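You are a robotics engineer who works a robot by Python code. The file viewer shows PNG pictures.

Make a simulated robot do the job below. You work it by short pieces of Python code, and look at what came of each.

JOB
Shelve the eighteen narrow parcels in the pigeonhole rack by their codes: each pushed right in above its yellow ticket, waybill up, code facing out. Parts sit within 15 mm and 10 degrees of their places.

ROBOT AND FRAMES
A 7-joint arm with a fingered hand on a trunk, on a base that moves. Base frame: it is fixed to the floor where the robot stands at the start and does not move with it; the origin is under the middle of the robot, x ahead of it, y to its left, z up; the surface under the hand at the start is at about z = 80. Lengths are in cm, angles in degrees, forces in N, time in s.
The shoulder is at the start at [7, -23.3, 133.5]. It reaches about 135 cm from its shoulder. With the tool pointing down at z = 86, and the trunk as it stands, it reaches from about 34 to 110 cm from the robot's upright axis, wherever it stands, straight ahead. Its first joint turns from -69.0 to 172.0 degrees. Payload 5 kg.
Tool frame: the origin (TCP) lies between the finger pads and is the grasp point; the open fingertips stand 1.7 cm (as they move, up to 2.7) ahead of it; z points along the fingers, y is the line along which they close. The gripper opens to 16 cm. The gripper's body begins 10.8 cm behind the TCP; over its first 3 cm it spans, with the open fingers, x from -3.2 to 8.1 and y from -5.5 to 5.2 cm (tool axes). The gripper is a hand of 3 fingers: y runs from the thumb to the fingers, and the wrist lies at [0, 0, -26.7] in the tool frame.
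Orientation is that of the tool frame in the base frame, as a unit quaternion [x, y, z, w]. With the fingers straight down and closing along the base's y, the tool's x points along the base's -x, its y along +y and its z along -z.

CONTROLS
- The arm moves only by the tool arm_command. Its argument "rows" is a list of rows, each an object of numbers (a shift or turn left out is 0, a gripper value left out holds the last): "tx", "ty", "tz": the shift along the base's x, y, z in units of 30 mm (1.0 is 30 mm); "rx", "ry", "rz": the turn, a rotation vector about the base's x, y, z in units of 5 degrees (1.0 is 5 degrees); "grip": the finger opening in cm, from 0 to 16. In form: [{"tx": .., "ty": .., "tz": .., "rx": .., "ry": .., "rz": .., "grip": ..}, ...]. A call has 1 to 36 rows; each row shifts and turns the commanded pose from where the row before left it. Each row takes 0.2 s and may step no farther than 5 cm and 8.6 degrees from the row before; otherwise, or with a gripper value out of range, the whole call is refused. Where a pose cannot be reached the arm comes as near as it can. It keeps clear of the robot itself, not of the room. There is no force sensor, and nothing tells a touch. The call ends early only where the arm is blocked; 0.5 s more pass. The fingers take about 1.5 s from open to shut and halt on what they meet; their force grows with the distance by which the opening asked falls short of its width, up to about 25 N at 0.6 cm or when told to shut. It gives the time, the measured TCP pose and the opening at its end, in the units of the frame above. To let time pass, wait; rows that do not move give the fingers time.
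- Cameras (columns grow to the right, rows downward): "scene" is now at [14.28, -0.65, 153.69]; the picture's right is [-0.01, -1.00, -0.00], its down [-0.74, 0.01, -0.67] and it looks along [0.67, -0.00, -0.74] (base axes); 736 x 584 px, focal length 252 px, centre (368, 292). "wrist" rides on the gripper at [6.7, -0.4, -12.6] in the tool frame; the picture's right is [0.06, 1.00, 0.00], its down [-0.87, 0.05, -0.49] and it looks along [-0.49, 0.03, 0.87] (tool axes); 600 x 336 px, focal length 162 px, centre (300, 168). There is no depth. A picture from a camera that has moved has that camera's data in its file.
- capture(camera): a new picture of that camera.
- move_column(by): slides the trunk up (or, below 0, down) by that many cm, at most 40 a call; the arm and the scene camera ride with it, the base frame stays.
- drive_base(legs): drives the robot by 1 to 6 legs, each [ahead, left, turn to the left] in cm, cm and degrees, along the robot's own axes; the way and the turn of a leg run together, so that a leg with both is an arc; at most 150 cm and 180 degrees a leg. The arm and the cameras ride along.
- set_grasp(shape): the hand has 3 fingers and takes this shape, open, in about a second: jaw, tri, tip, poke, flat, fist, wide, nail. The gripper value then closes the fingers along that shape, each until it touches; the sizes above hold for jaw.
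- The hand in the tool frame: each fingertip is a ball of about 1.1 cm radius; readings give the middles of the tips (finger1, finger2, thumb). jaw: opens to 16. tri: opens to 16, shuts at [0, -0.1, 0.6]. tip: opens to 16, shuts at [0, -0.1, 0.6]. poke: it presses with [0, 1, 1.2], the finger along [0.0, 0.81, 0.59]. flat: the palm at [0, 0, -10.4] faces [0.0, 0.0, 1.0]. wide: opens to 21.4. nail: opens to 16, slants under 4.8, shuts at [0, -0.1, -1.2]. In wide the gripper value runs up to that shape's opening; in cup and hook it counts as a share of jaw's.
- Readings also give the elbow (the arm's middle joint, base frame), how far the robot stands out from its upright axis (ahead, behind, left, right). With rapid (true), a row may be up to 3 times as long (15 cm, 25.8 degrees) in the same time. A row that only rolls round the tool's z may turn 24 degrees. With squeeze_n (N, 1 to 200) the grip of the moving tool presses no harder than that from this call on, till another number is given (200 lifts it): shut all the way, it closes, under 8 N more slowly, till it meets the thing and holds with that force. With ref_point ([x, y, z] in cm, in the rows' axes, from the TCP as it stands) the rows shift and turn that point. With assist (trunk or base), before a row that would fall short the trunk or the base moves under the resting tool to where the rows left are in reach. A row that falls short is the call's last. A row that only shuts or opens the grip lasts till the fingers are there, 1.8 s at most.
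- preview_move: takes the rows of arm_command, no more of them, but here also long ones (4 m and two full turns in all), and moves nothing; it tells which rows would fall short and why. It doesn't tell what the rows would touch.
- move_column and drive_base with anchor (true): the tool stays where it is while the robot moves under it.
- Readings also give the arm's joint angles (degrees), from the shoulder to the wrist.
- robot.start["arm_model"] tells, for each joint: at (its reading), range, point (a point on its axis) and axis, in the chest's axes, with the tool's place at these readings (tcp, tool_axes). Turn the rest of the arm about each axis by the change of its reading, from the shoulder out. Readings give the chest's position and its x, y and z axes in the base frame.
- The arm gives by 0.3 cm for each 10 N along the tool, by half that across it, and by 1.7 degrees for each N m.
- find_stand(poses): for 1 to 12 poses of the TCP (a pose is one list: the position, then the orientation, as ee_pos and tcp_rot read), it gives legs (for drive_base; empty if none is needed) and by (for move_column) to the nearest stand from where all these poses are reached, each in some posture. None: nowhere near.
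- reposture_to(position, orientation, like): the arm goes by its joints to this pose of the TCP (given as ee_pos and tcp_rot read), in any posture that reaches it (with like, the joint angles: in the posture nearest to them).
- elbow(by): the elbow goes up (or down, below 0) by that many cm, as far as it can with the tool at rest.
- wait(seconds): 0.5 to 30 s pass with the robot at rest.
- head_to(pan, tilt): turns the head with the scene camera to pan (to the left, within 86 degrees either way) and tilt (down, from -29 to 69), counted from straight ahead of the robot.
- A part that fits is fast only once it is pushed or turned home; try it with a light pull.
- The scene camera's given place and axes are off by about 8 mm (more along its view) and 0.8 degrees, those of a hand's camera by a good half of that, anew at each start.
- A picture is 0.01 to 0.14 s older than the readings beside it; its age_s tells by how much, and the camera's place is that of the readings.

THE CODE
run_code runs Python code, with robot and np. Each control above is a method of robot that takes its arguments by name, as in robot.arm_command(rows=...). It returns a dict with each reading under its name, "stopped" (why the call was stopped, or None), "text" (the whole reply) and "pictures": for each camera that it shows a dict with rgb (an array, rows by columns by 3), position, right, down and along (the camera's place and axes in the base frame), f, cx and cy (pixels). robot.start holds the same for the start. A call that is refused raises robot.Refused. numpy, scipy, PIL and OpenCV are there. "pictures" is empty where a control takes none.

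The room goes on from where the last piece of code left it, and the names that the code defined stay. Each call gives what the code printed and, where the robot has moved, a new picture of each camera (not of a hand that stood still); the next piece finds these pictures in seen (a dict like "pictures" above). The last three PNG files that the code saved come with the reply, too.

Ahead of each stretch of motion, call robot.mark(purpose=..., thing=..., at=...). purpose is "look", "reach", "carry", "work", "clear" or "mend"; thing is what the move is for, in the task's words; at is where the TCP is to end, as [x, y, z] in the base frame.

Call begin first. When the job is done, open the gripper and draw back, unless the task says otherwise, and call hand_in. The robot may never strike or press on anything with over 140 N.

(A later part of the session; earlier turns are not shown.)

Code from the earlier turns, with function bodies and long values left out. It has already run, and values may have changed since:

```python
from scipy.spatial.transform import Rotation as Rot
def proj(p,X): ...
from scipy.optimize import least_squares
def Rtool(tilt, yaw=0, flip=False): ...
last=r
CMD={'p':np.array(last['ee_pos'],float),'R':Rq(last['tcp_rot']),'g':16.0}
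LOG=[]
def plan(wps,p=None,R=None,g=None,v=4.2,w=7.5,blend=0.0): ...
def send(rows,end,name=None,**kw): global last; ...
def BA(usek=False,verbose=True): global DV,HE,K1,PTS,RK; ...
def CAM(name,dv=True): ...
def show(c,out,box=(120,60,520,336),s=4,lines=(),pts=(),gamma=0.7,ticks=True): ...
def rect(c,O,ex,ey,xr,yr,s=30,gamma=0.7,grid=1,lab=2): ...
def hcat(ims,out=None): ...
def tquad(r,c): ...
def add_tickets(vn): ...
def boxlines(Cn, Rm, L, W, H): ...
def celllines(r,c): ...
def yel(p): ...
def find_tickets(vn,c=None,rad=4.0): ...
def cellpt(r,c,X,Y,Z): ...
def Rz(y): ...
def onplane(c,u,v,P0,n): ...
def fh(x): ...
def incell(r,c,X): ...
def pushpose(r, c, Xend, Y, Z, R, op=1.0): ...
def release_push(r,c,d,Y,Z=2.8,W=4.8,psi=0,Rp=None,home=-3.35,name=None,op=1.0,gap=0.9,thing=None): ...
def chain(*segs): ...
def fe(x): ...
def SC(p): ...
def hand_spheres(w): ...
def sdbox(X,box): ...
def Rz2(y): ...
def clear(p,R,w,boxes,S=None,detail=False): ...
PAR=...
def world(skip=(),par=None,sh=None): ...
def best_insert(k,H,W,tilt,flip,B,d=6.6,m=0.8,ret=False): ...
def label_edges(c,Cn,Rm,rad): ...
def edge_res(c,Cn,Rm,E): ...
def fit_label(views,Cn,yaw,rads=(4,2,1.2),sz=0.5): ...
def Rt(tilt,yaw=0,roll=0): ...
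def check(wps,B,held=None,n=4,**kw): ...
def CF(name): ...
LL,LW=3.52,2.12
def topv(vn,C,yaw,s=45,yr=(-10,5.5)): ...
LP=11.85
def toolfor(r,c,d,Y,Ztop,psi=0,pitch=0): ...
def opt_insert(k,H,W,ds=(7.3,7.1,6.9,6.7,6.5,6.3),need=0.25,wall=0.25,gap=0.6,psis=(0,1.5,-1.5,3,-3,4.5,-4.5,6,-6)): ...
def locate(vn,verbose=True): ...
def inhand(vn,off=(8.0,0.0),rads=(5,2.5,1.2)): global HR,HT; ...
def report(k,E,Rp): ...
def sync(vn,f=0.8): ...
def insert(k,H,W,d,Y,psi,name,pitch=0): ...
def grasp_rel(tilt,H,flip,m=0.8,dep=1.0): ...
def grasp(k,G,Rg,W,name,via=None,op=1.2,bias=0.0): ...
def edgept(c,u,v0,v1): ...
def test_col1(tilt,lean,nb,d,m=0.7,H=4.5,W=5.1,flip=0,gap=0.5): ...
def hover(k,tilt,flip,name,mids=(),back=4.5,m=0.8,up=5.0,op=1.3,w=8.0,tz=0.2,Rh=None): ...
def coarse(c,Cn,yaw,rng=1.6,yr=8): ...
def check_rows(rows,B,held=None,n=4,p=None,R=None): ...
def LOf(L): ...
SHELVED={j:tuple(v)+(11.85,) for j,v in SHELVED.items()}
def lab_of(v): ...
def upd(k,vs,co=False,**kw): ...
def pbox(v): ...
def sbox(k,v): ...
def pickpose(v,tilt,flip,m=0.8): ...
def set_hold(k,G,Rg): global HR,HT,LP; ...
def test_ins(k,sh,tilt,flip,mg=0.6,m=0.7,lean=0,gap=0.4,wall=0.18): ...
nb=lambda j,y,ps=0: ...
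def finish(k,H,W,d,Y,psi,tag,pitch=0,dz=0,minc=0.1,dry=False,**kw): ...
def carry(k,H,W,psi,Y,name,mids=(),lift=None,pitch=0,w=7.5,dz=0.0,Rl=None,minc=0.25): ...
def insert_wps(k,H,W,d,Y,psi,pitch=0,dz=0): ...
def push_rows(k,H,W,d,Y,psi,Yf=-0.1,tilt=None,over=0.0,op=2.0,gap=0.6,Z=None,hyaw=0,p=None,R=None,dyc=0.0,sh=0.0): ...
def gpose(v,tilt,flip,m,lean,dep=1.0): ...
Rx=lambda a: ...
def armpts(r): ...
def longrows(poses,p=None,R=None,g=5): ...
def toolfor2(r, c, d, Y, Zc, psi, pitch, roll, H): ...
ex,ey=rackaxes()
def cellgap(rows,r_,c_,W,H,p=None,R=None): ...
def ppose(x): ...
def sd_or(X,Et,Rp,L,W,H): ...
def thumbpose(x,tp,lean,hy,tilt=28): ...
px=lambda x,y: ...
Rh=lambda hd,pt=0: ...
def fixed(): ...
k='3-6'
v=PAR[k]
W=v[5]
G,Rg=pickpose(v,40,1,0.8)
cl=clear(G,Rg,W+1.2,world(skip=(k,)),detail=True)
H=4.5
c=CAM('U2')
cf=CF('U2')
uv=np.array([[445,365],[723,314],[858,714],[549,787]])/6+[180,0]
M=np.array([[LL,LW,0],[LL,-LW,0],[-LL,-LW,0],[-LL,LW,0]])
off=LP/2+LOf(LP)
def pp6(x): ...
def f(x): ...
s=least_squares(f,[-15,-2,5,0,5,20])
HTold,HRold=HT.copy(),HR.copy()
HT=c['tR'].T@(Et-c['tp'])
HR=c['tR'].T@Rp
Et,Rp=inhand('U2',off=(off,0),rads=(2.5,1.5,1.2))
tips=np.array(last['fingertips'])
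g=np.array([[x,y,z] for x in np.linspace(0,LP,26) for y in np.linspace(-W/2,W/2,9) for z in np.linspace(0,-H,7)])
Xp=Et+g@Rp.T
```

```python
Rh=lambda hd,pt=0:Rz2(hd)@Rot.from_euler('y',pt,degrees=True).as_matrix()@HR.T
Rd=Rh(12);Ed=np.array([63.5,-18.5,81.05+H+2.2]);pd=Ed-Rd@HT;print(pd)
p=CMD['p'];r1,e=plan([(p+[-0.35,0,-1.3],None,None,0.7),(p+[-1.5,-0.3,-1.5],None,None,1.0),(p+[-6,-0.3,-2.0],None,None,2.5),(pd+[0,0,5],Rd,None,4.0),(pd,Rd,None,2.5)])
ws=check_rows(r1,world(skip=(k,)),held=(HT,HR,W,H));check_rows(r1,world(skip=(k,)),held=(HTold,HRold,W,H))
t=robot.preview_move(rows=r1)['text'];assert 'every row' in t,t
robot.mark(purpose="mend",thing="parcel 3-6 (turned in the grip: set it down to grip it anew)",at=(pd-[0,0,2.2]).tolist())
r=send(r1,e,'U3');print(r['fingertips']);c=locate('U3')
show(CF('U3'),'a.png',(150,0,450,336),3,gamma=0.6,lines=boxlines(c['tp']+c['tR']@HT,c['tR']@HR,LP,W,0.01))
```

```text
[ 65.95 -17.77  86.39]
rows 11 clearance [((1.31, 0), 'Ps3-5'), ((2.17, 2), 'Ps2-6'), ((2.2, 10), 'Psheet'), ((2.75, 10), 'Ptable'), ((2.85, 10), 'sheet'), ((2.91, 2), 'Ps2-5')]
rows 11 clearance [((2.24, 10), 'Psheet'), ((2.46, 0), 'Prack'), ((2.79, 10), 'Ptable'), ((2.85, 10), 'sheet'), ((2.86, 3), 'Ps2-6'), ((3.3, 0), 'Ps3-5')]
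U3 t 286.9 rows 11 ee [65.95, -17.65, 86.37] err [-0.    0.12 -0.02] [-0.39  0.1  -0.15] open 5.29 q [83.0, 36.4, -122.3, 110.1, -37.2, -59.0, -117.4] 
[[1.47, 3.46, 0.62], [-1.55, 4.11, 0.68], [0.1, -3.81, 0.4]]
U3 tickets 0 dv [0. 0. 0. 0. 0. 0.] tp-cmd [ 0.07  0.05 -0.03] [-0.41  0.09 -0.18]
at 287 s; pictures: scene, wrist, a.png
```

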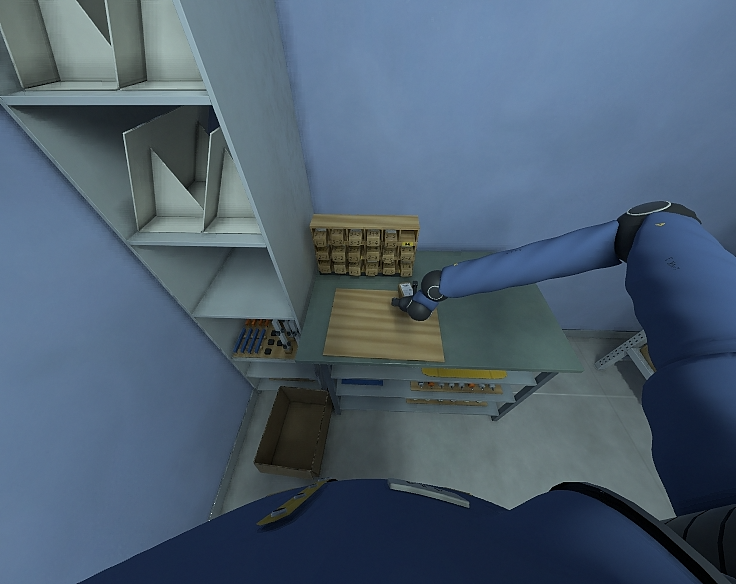

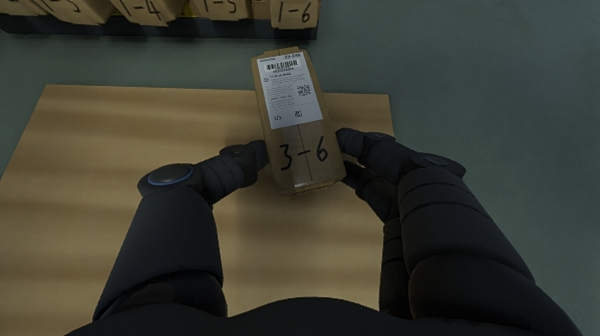

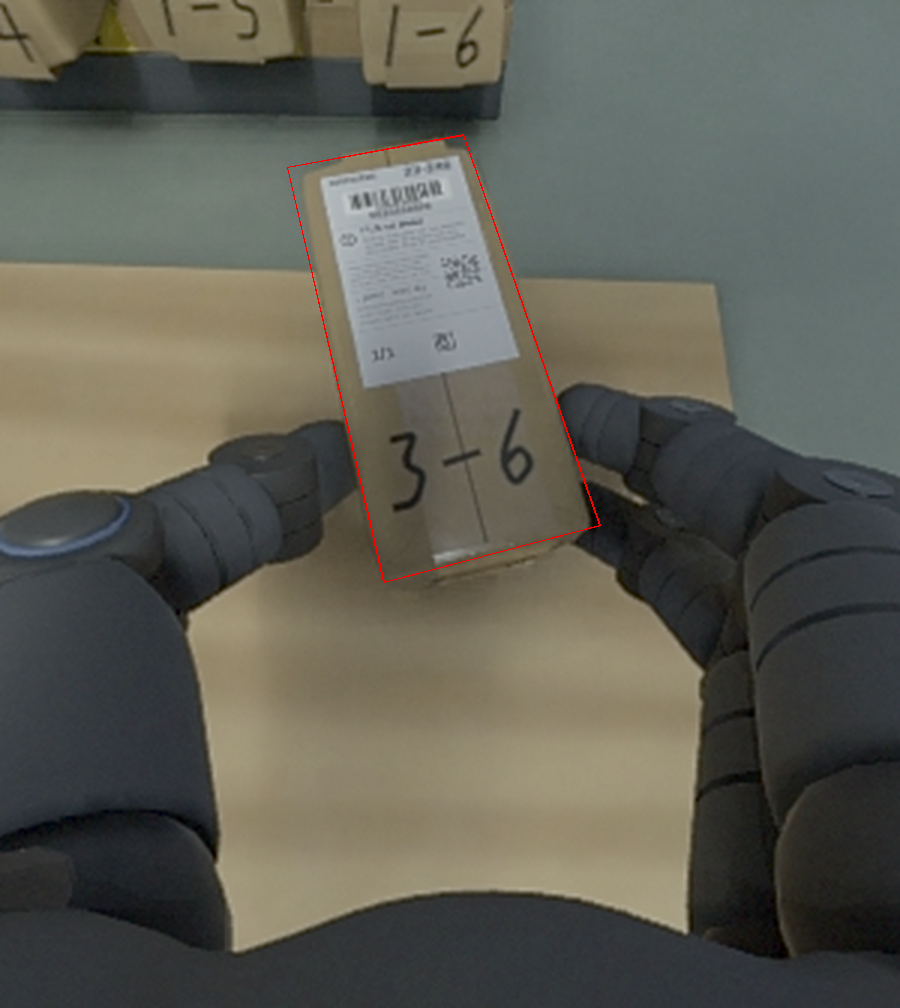

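```python
Et,Rp=inhand('U3',off=(off,0),rads=(5,2.5,1.2));eul=Rot.from_matrix(Rp).as_euler('xyz',degrees=True);print(Et,eul);sync('U3',0.6)
hd=eul[2];Rd=Rz2(hd)@HR.T;Ed=np.array([Et[0],Et[1],81.05+H+0.03]);pd=Ed-Rd@HT
ce=Ed+Rz2(hd)[:,0]*LP/2;PAR[k]=[float(ce[0]),float(ce[1]),float(hd),85.55,81.05,5.42,12.68];v=PAR[k];W=v[5]
G,Rg=pickpose(v,40,1,0.8)
r1,e=plan([(pd,Rd,None,1.2)]);r2=[dict(grip=float(W+2.4))];r3,e3=plan([(G,Rg,W+1.4,1.5)],e[0],e[1],W+2.4,w=6)
check_rows(r2+r3,world(),p=e[0],R=e[1]);print(pd,G)
rows=r1+r2+r3;t=robot.preview_move(rows=rows)['text'];assert 'every row' in t,t
r=send(rows,e3,'U4');print(r['fingertips']);c=locate('U4');old=list(v);upd(k,['U4'],sz=0.1);print(np.round(old,2),np.round(PAR[k],2))
G2,Rg2=pickpose(PAR[k],40,1,0.8);print(G2-c['tp'],np.degrees(Rot.from_matrix(Rg2@c['tR'].T).as_rotvec()))
show(CF('U4'),'a.png',(150,0,450,336),3,gamma=0.6)
sc=SC(robot.capture(camera='scene')['pictures']['scene']);show(sc,'b.png',(300,200,460,290),9,gamma=0.6,lines=boxlines(cellpt(3,5,-4.3,0.0,4.0),Rz2(RK[3]),4.3,4.82,4.0))
```

```text
in hand: change [ 0.09  0.09 -0.04 -0.36 -0.06 -1.56] pts 48 res 0.04
[ 63.64 -18.32  87.69] [-0.74  0.1  10.26]
rows 5 clearance [((0.57, 4), 'sheet'), ((0.58, 2), '3-6'), ((1.12, 4), 'table')]
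[ 66.03 -17.71  84.26] [ 65.2  -18.04  84.02]
U4 t 289.8 rows 8 ee [65.27, -17.87, 84.05] err [0.07 0.17 0.03] [ 0.22 -0.27 -0.05] open 6.77 q [83.9, 41.3, -127.3, 109.7, -17.7, -46.6, -145.2] 
[[1.45, 4.43, 0.57], [-1.51, 4.46, 0.65], [0.0, -4.56, 0.56]]
U4 tickets 0 dv [0. 0. 0. 0. 0. 0.] tp-cmd [0.05 0.05 0.05] [ 0.27 -0.26 -0.03]
3-6 label [ 71.92 -16.81  85.56   9.44] pts [48] med res [0.1]
[ 69.88 -17.2   10.26  85.55  81.05   5.42  12.68] [ 69.86 -17.15   9.44  85.56  81.05   5.42  12.68]
[-0.08  0.07 -0.03] [-0.27  0.26 -0.78]
at 290 s; pictures: scene, wrist, a.png, b.png
```

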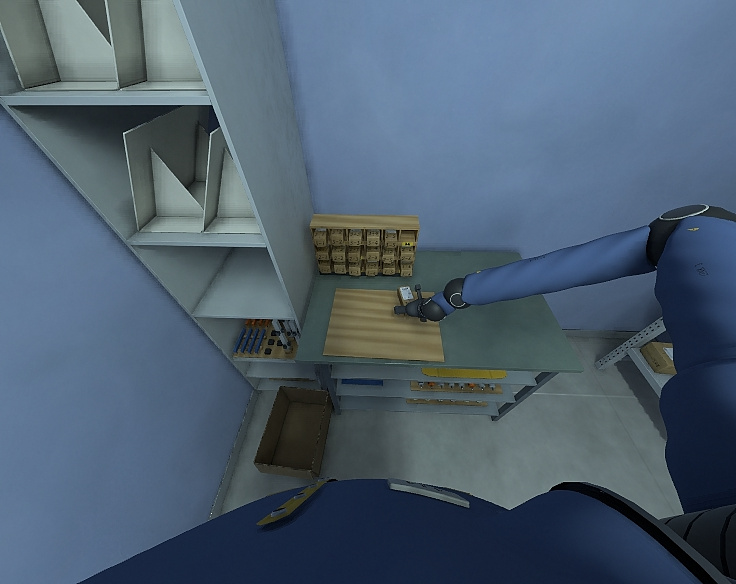

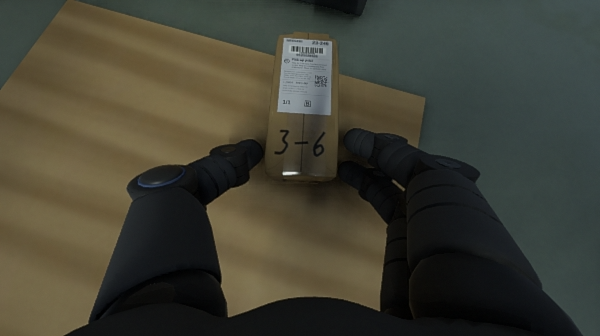

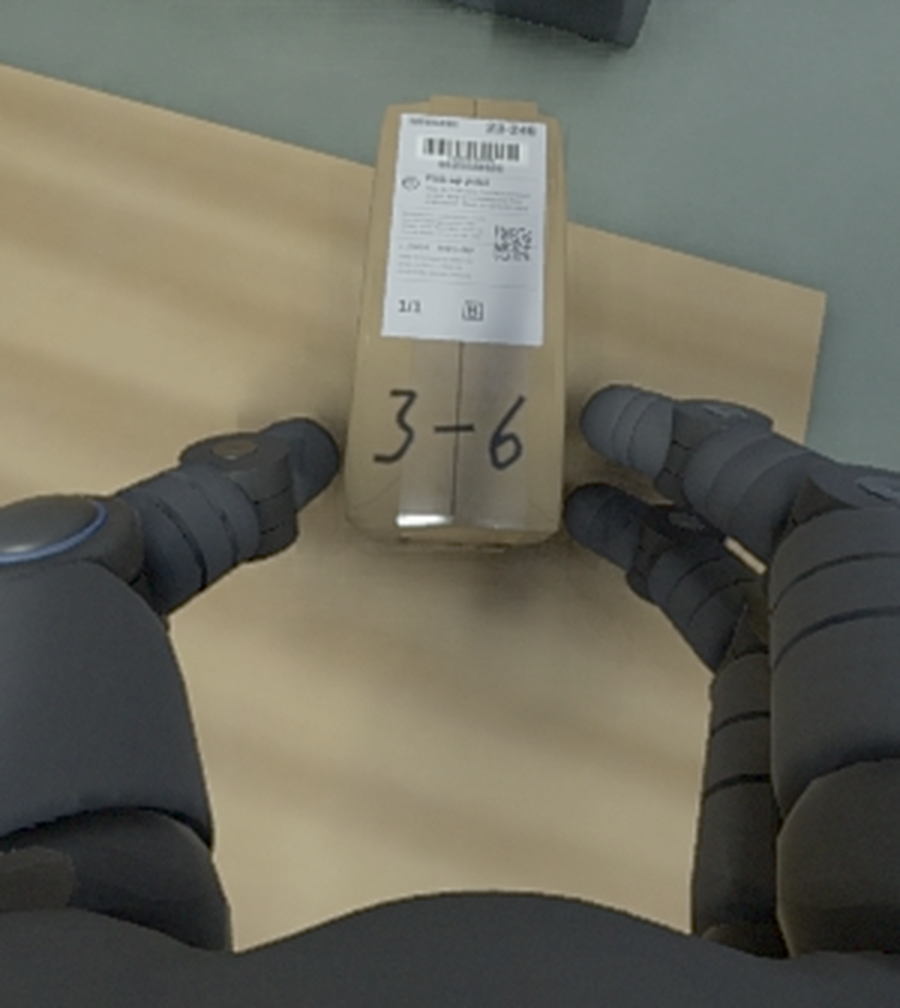

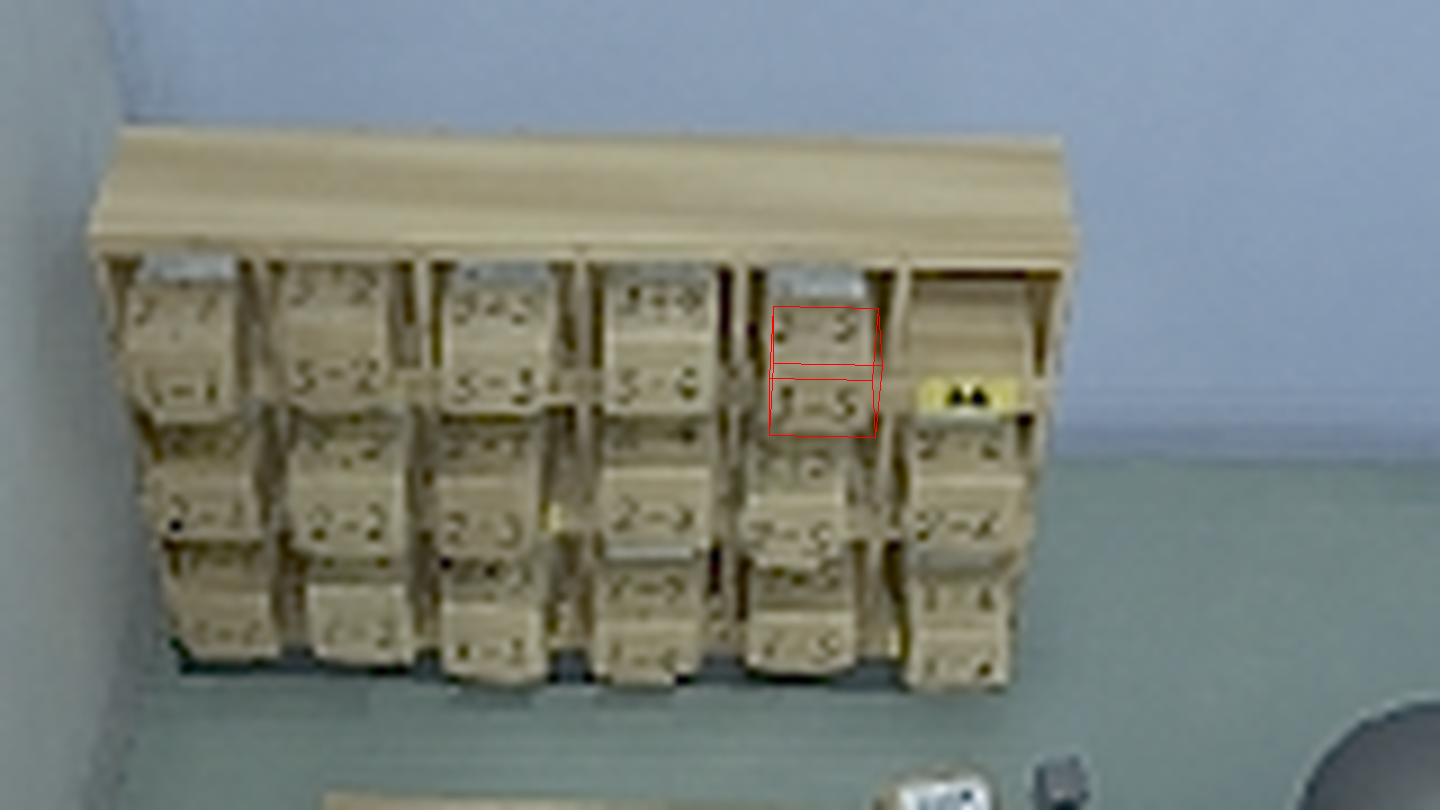

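```python
SHELVED['3-5']=(0.1,0,4.0,4.82,12.7)
set_hold(k,c['tp'],c['tR']);robot.mark(purpose="mend",thing="parcel 3-6 (grip it anew)",at=CMD['p'].tolist())
r=send([dict(grip=float(W-1.2))],(CMD['p'],CMD['R'],W-1.2),'U5',squeeze_n=18);print(r['fingertips'])
t=np.array(r['fingertips']);assert W-0.7<r['opening']<W+0.4 and abs(t[0,1]-t[1,1])<0.4
m1=toolfor(3,6,-8.0,-0.3,H+0.5,5,-1.5)
rows,_=plan([(CMD['p']+[0.2,0,4],None,None,2.5),(*m1,None,4.2),(*toolfor(3,6,-1.8,-0.3,H+0.85,4.5,-1.5),None,3.2)],w=7.5,blend=0.5)
ws=check_rows(rows,world(skip=(k,)),held=(HT,HR,W,H));assert all(d>1.7 or i<=1 for d,i in ws.values())
carry(k,H,W,4.5,-0.3,'U2',lift=[0.2,0,4.0],mids=[(*m1,None,4.2)],pitch=-1.5)
rect(CF('U2'),cellpt(3,5,0,0,4.0),-ey,ex,(-10,5),(-6,3),50,gamma=0.55,lab=1).save('b.png')
PF=0;finish(k,H,W,7.05,-0.32,4.5,'U',dry=True,Yf=0.15,over=-0.12,gap=0.5)
```

```text
U5 t 290.8 rows 1 ee [65.27, -17.85, 84.07] err [0.07 0.19 0.05] [ 0.26 -0.27 -0.16] open 5.25 q [83.9, 41.3, -127.3, 109.7, -17.7, -46.6, -145.2] 
[[1.45, 3.65, 0.56], [-1.5, 3.66, 0.65], [-0.01, -3.64, 0.44]]
rows 9 clearance [((0.12, 0), 'Psheet'), ((0.67, 0), 'Ptable'), ((0.79, 0), 'sheet'), ((1.34, 0), 'table'), ((2.39, 8), 'Prack'), ((2.77, 8), 'Ps3-5')]
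rows 9 clearance [((0.12, 0), 'Psheet'), ((0.67, 0), 'Ptable'), ((0.79, 0), 'sheet'), ((1.34, 0), 'table'), ((2.39, 8), 'Prack'), ((2.77, 8), 'Ps3-5')]
U2 t 293.1 rows 9 ee [73.99, -18.12, 104.47] err [ 0.   -0.05 -0.04] [ 0.01 -0.18 -0.14] open 5.19 q [97.8, 40.6, -116.9, 111.4, -46.7, -40.0, -121.8] 
[[1.45, 3.65, 0.56], [-1.5, 3.66, 0.65], [-0.06, -3.7, 0.49]]
U2 tickets 0 dv [0. 0. 0. 0. 0. 0.] tp-cmd [-0.01 -0.09 -0.1 ] [ 0.05 -0.19 -0.06]
in hand: change [ 0.03 -0.14  0.07 -0.07  1.36  0.62] pts 47 res 0.06
end top [-14.4   -1.66   4.94] nose top [-1.77 -0.55  5.01] rpy [-0.04 -0.34  5.05]
rows 6 clearance [((-4.41, 4), 'Prack'), ((0.45, 5), 's3-5'), ((1.27, 5), 'rack'), ((2.18, 5), 'Ps3-5'), ((3.53, 5), 'Ps2-6'), ((4.19, 5), 'Ps2-5')]
rows 11 clearance [((0.18, 0), 's3-5'), ((1.28, 0), 'rack'), ((4.51, 0), 's2-6'), ((4.88, 10), 's2-5'), ((6.81, 10), 's3-4'), ((8.47, 10), 's2-4')]
at 293 s; pictures: scene, wrist, a.png, b.png
```

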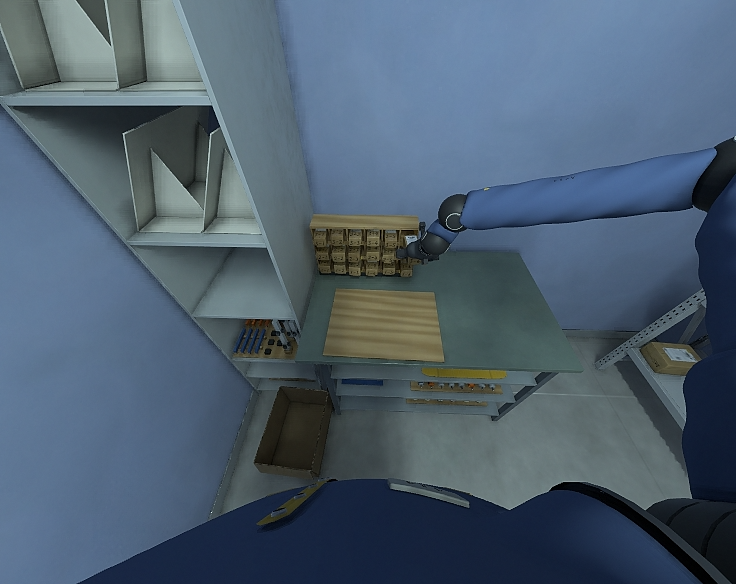

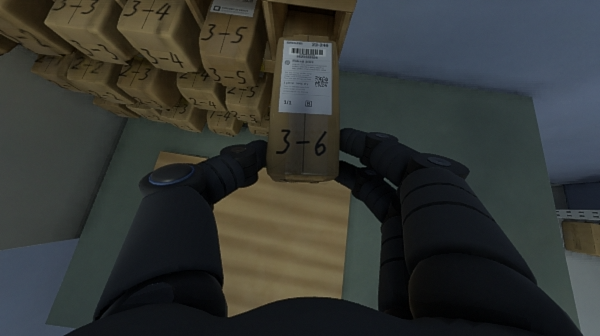

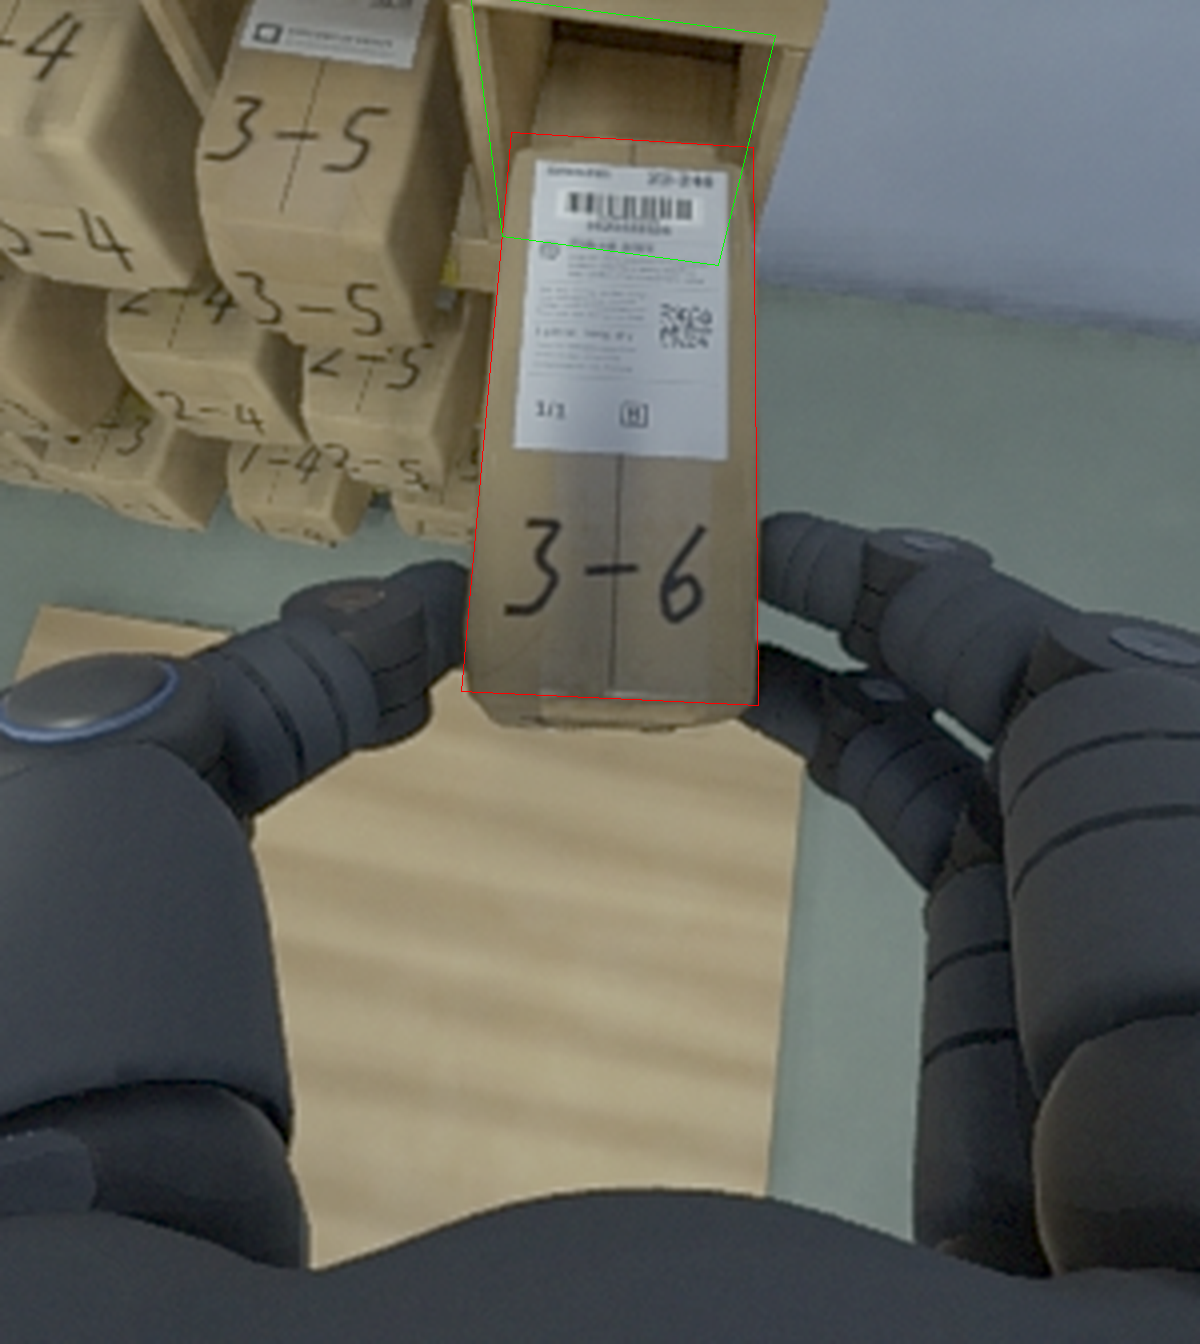

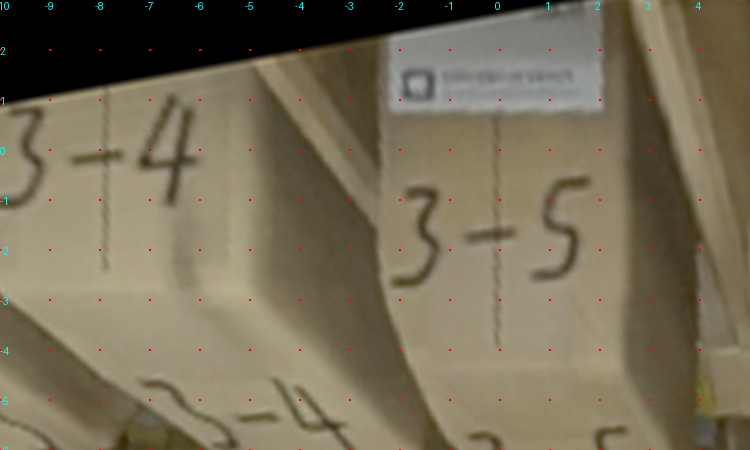

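```python
PF=0;finish(k,H,W,7.1,-0.32,4.5,'U',Yf=0.15,over=-0.12,gap=0.5,sh=-0.03,hyaw=4)
```

```text
rows 6 clearance [((-4.45, 4), 'Prack'), ((0.43, 5), 's3-5'), ((1.22, 5), 'rack'), ((2.18, 5), 'Ps3-5'), ((3.53, 5), 'Ps2-6'), ((4.19, 5), 'Ps2-5')]
rows 12 clearance [((0.16, 0), 's3-5'), ((1.23, 0), 'rack'), ((4.51, 0), 's2-6'), ((5.02, 11), 's2-5'), ((6.84, 0), 's3-4'), ((8.65, 11), 's2-4')]
U3 t 294.5 rows 6 ee [82.87, -17.55, 104.16] err [0.03 0.11 0.14] [ 0.09 -0.07  0.04] open 5.2 q [96.4, 36.1, -115.9, 99.0, -43.5, -33.6, -127.2] 
U3 tickets 0 dv [0. 0. 0. 0. 0. 0.] tp-cmd [-0.04  0.05  0.15] [0.08 0.06 0.01]
end top [-5.6  -0.71  4.7 ] nose top [7.04 0.29 4.69] rpy [0.09 0.06 4.51]
U4 t 297.8 rows 12 ee [79.5, -14.84, 103.24] err [-0.33  0.01 -0.03] [ 0.32  0.38 -0.05] open 1.89 q [96.5, 34.0, -115.6, 101.7, -48.3, -34.7, -120.6] 
[[1.51, 1.94, 0.58], [-1.45, 1.95, 0.67], [0.03, -2.19, 0.5]]
U4 tickets 0 dv [0. 0. 0. 0. 0. 0.] tp-cmd [-0.34 -0.04 -0.  ] [ 0.32  0.32 -0.1 ]
at 298 s; pictures: scene, wrist, a.png, b.png
```

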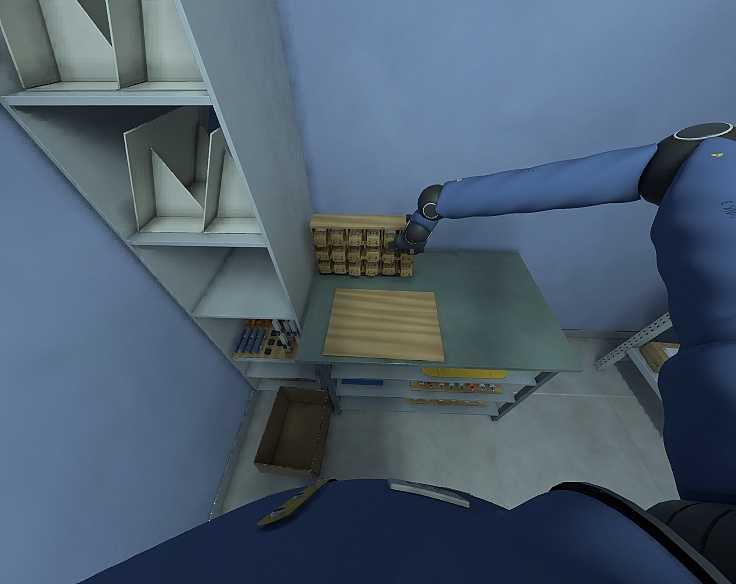

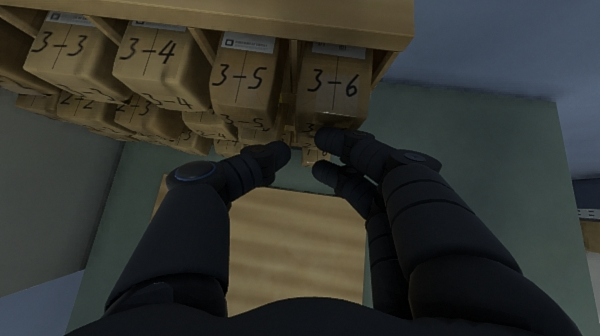

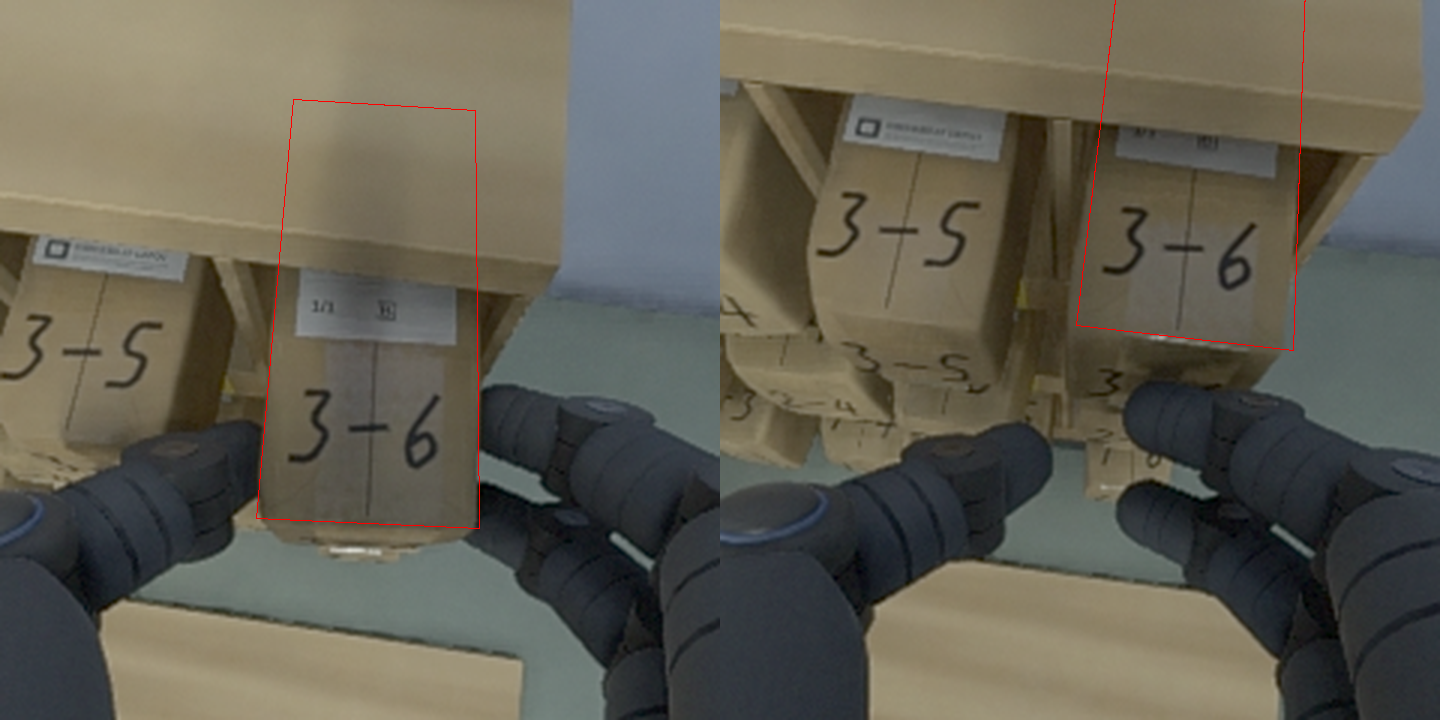

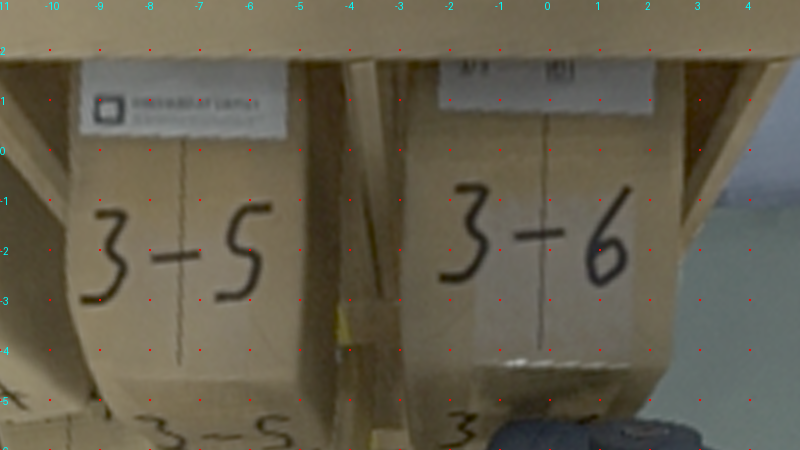

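```python
SHELVED['3-6']=(0.08,-1.4,4.5,5.42,12.7)
pe=np.array([66,-5,102.0]);wps=[(CMD['p']+[-4,0.3,0.2],None,3.0,3.0),(pe,Rtool(66,-2.5,1),12.0)]
check(wps,world(),blend=0.5);rows,end=plan(wps,blend=0.5);t=robot.preview_move(rows=rows)['text'];assert 'every row' in t,t
robot.mark(purpose="clear",thing="the filled rack",at=pe.tolist())
r=send(rows,end,'V0');c=locate('V0')
L=[]
for kk,(Y_,yw,H_,W_,L_) in SHELVED.items():
    r_,c_=int(kk[0]),int(kk[2]);X=8.5-L_;L.append([cellpt(r_,c_,X,y,z) for y,z in ((-W_/2,0),(W_/2,0),(W_/2,H_),(-W_/2,H_),(-W_/2,0))])
show(CF('V0'),'a.png',(110,0,450,190),5,gamma=0.6);show(CF('V0'),'b.png',(110,0,450,190),5,gamma=0.6,lines=L)
sc=SC(robot.capture(camera='scene')['pictures']['scene']);show(sc,'c.png',(300,200,440,290),10,gamma=0.6,lines=L);print(len(SHELVED),sorted(SHELVED),PAR)
```

```text
rows 7 clearance [((0.38, 0), 's3-6'), ((1.84, 0), 's3-5'), ((4.72, 0), 'rack'), ((5.1, 0), 's2-5'), ((5.33, 0), 's2-6'), ((7.41, 0), 's3-4')]
V0 t 300.6 rows 7 ee [66.0, -4.89, 102.09] err [0.   0.11 0.09] [0.26 0.08 0.21] open 11.64 q [70.8, 28.1, -96.9, 115.9, -78.7, -88.5, -94.2] 
V0 tickets 0 dv [0. 0. 0. 0. 0. 0.] tp-cmd [0.01 0.06 0.06] [0.28 0.01 0.14]
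18 ['1-1', '1-2', '1-3', '1-4', '1-5', '1-6', '2-1', '2-2', '2-3', '2-4', '2-5', '2-6', '3-1', '3-2', '3-3', '3-4', '3-5', '3-6'] {}
at 301 s; pictures: scene, wrist, a.png, b.png, c.png
```

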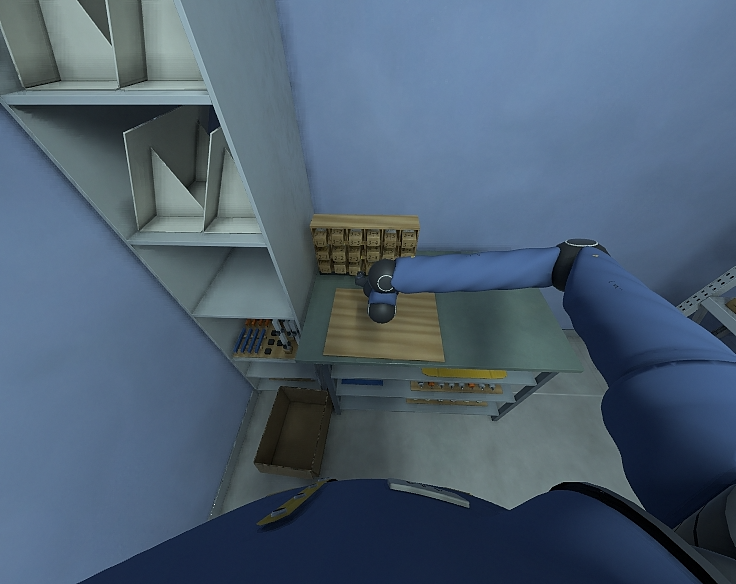

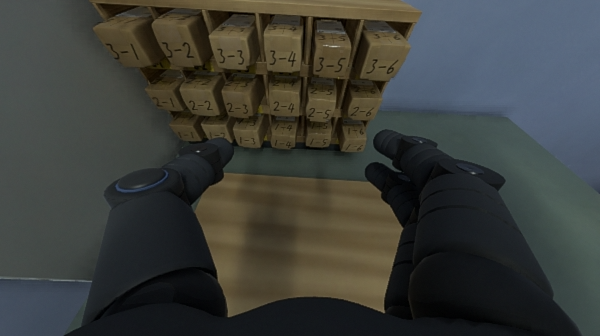

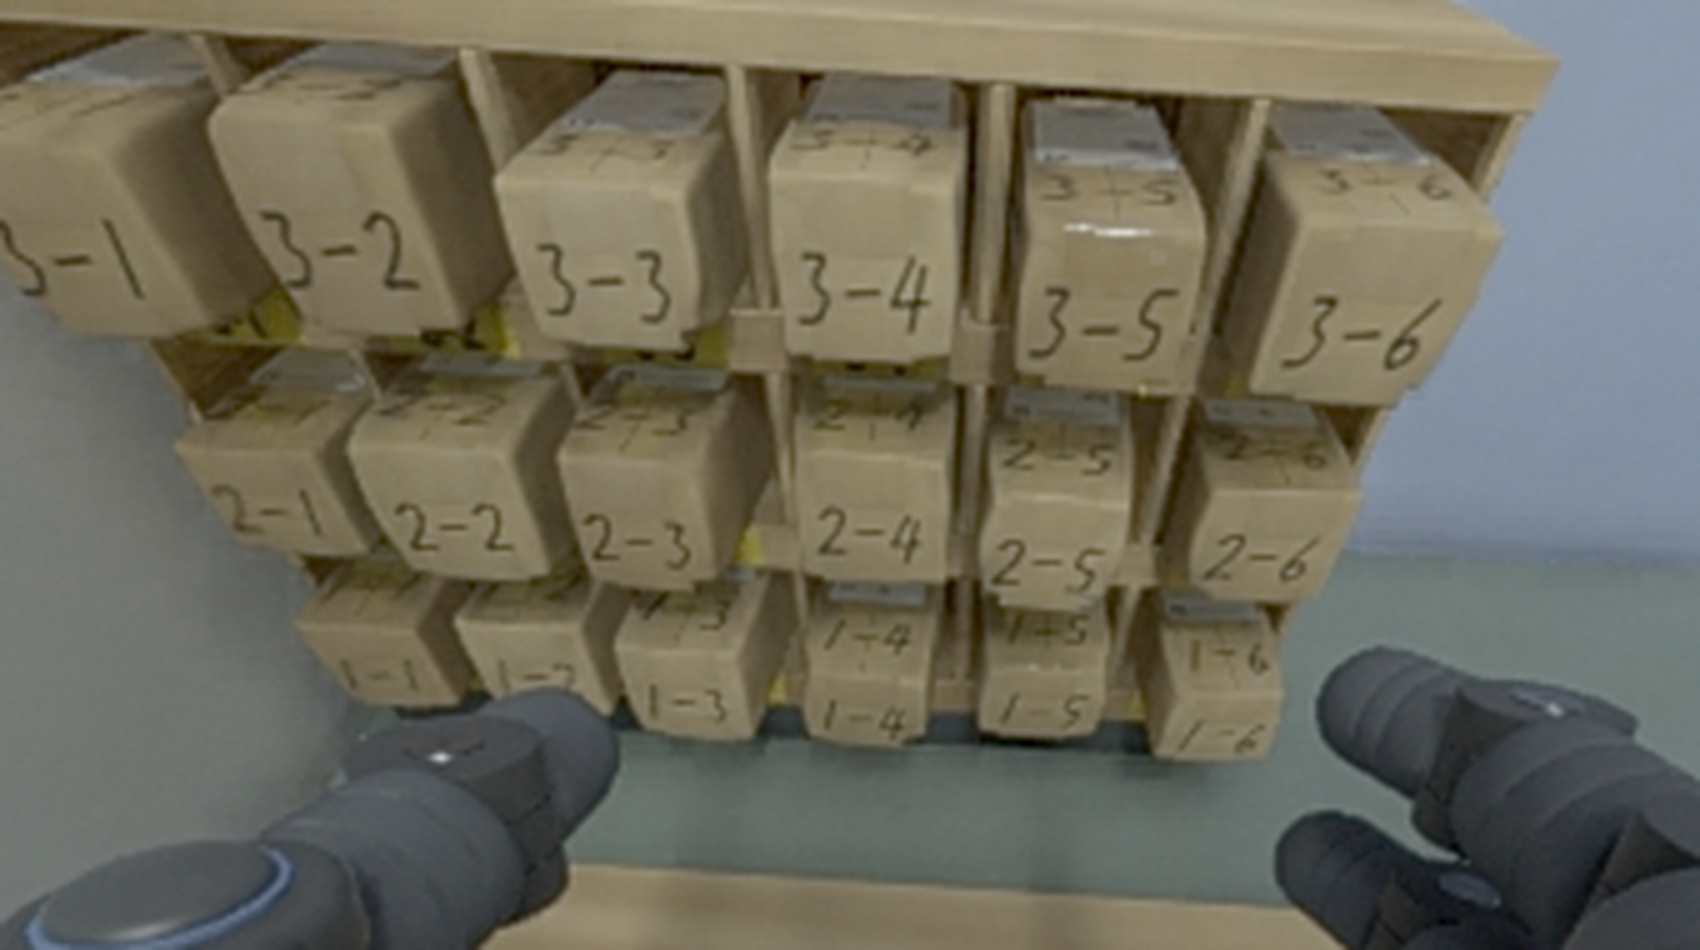

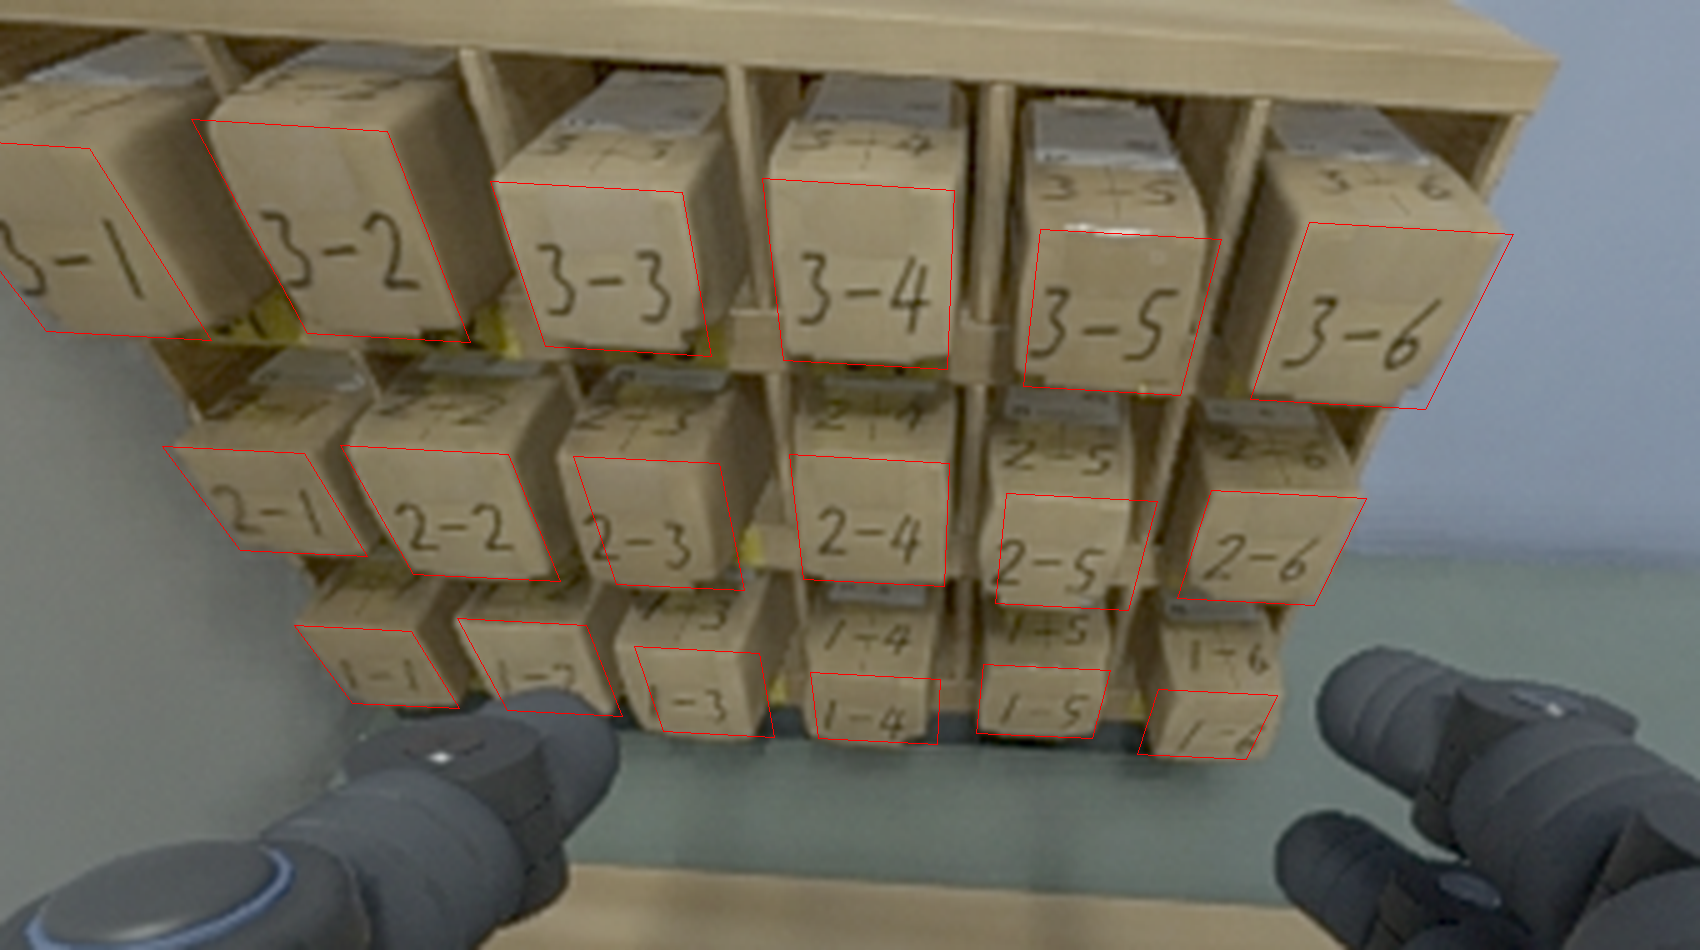

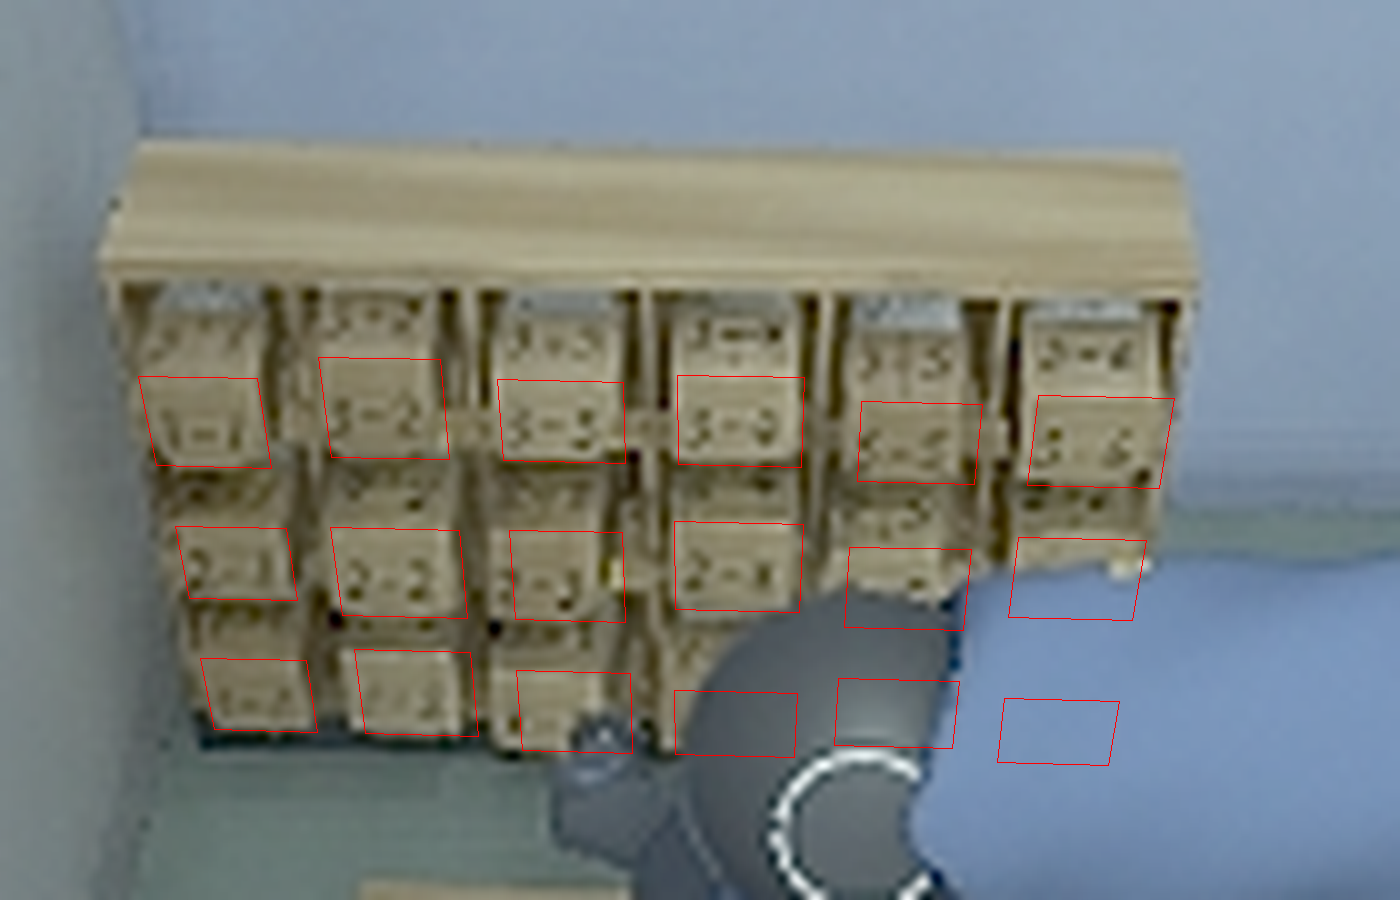

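Request:
hand_in()

```text
Handed in.
```

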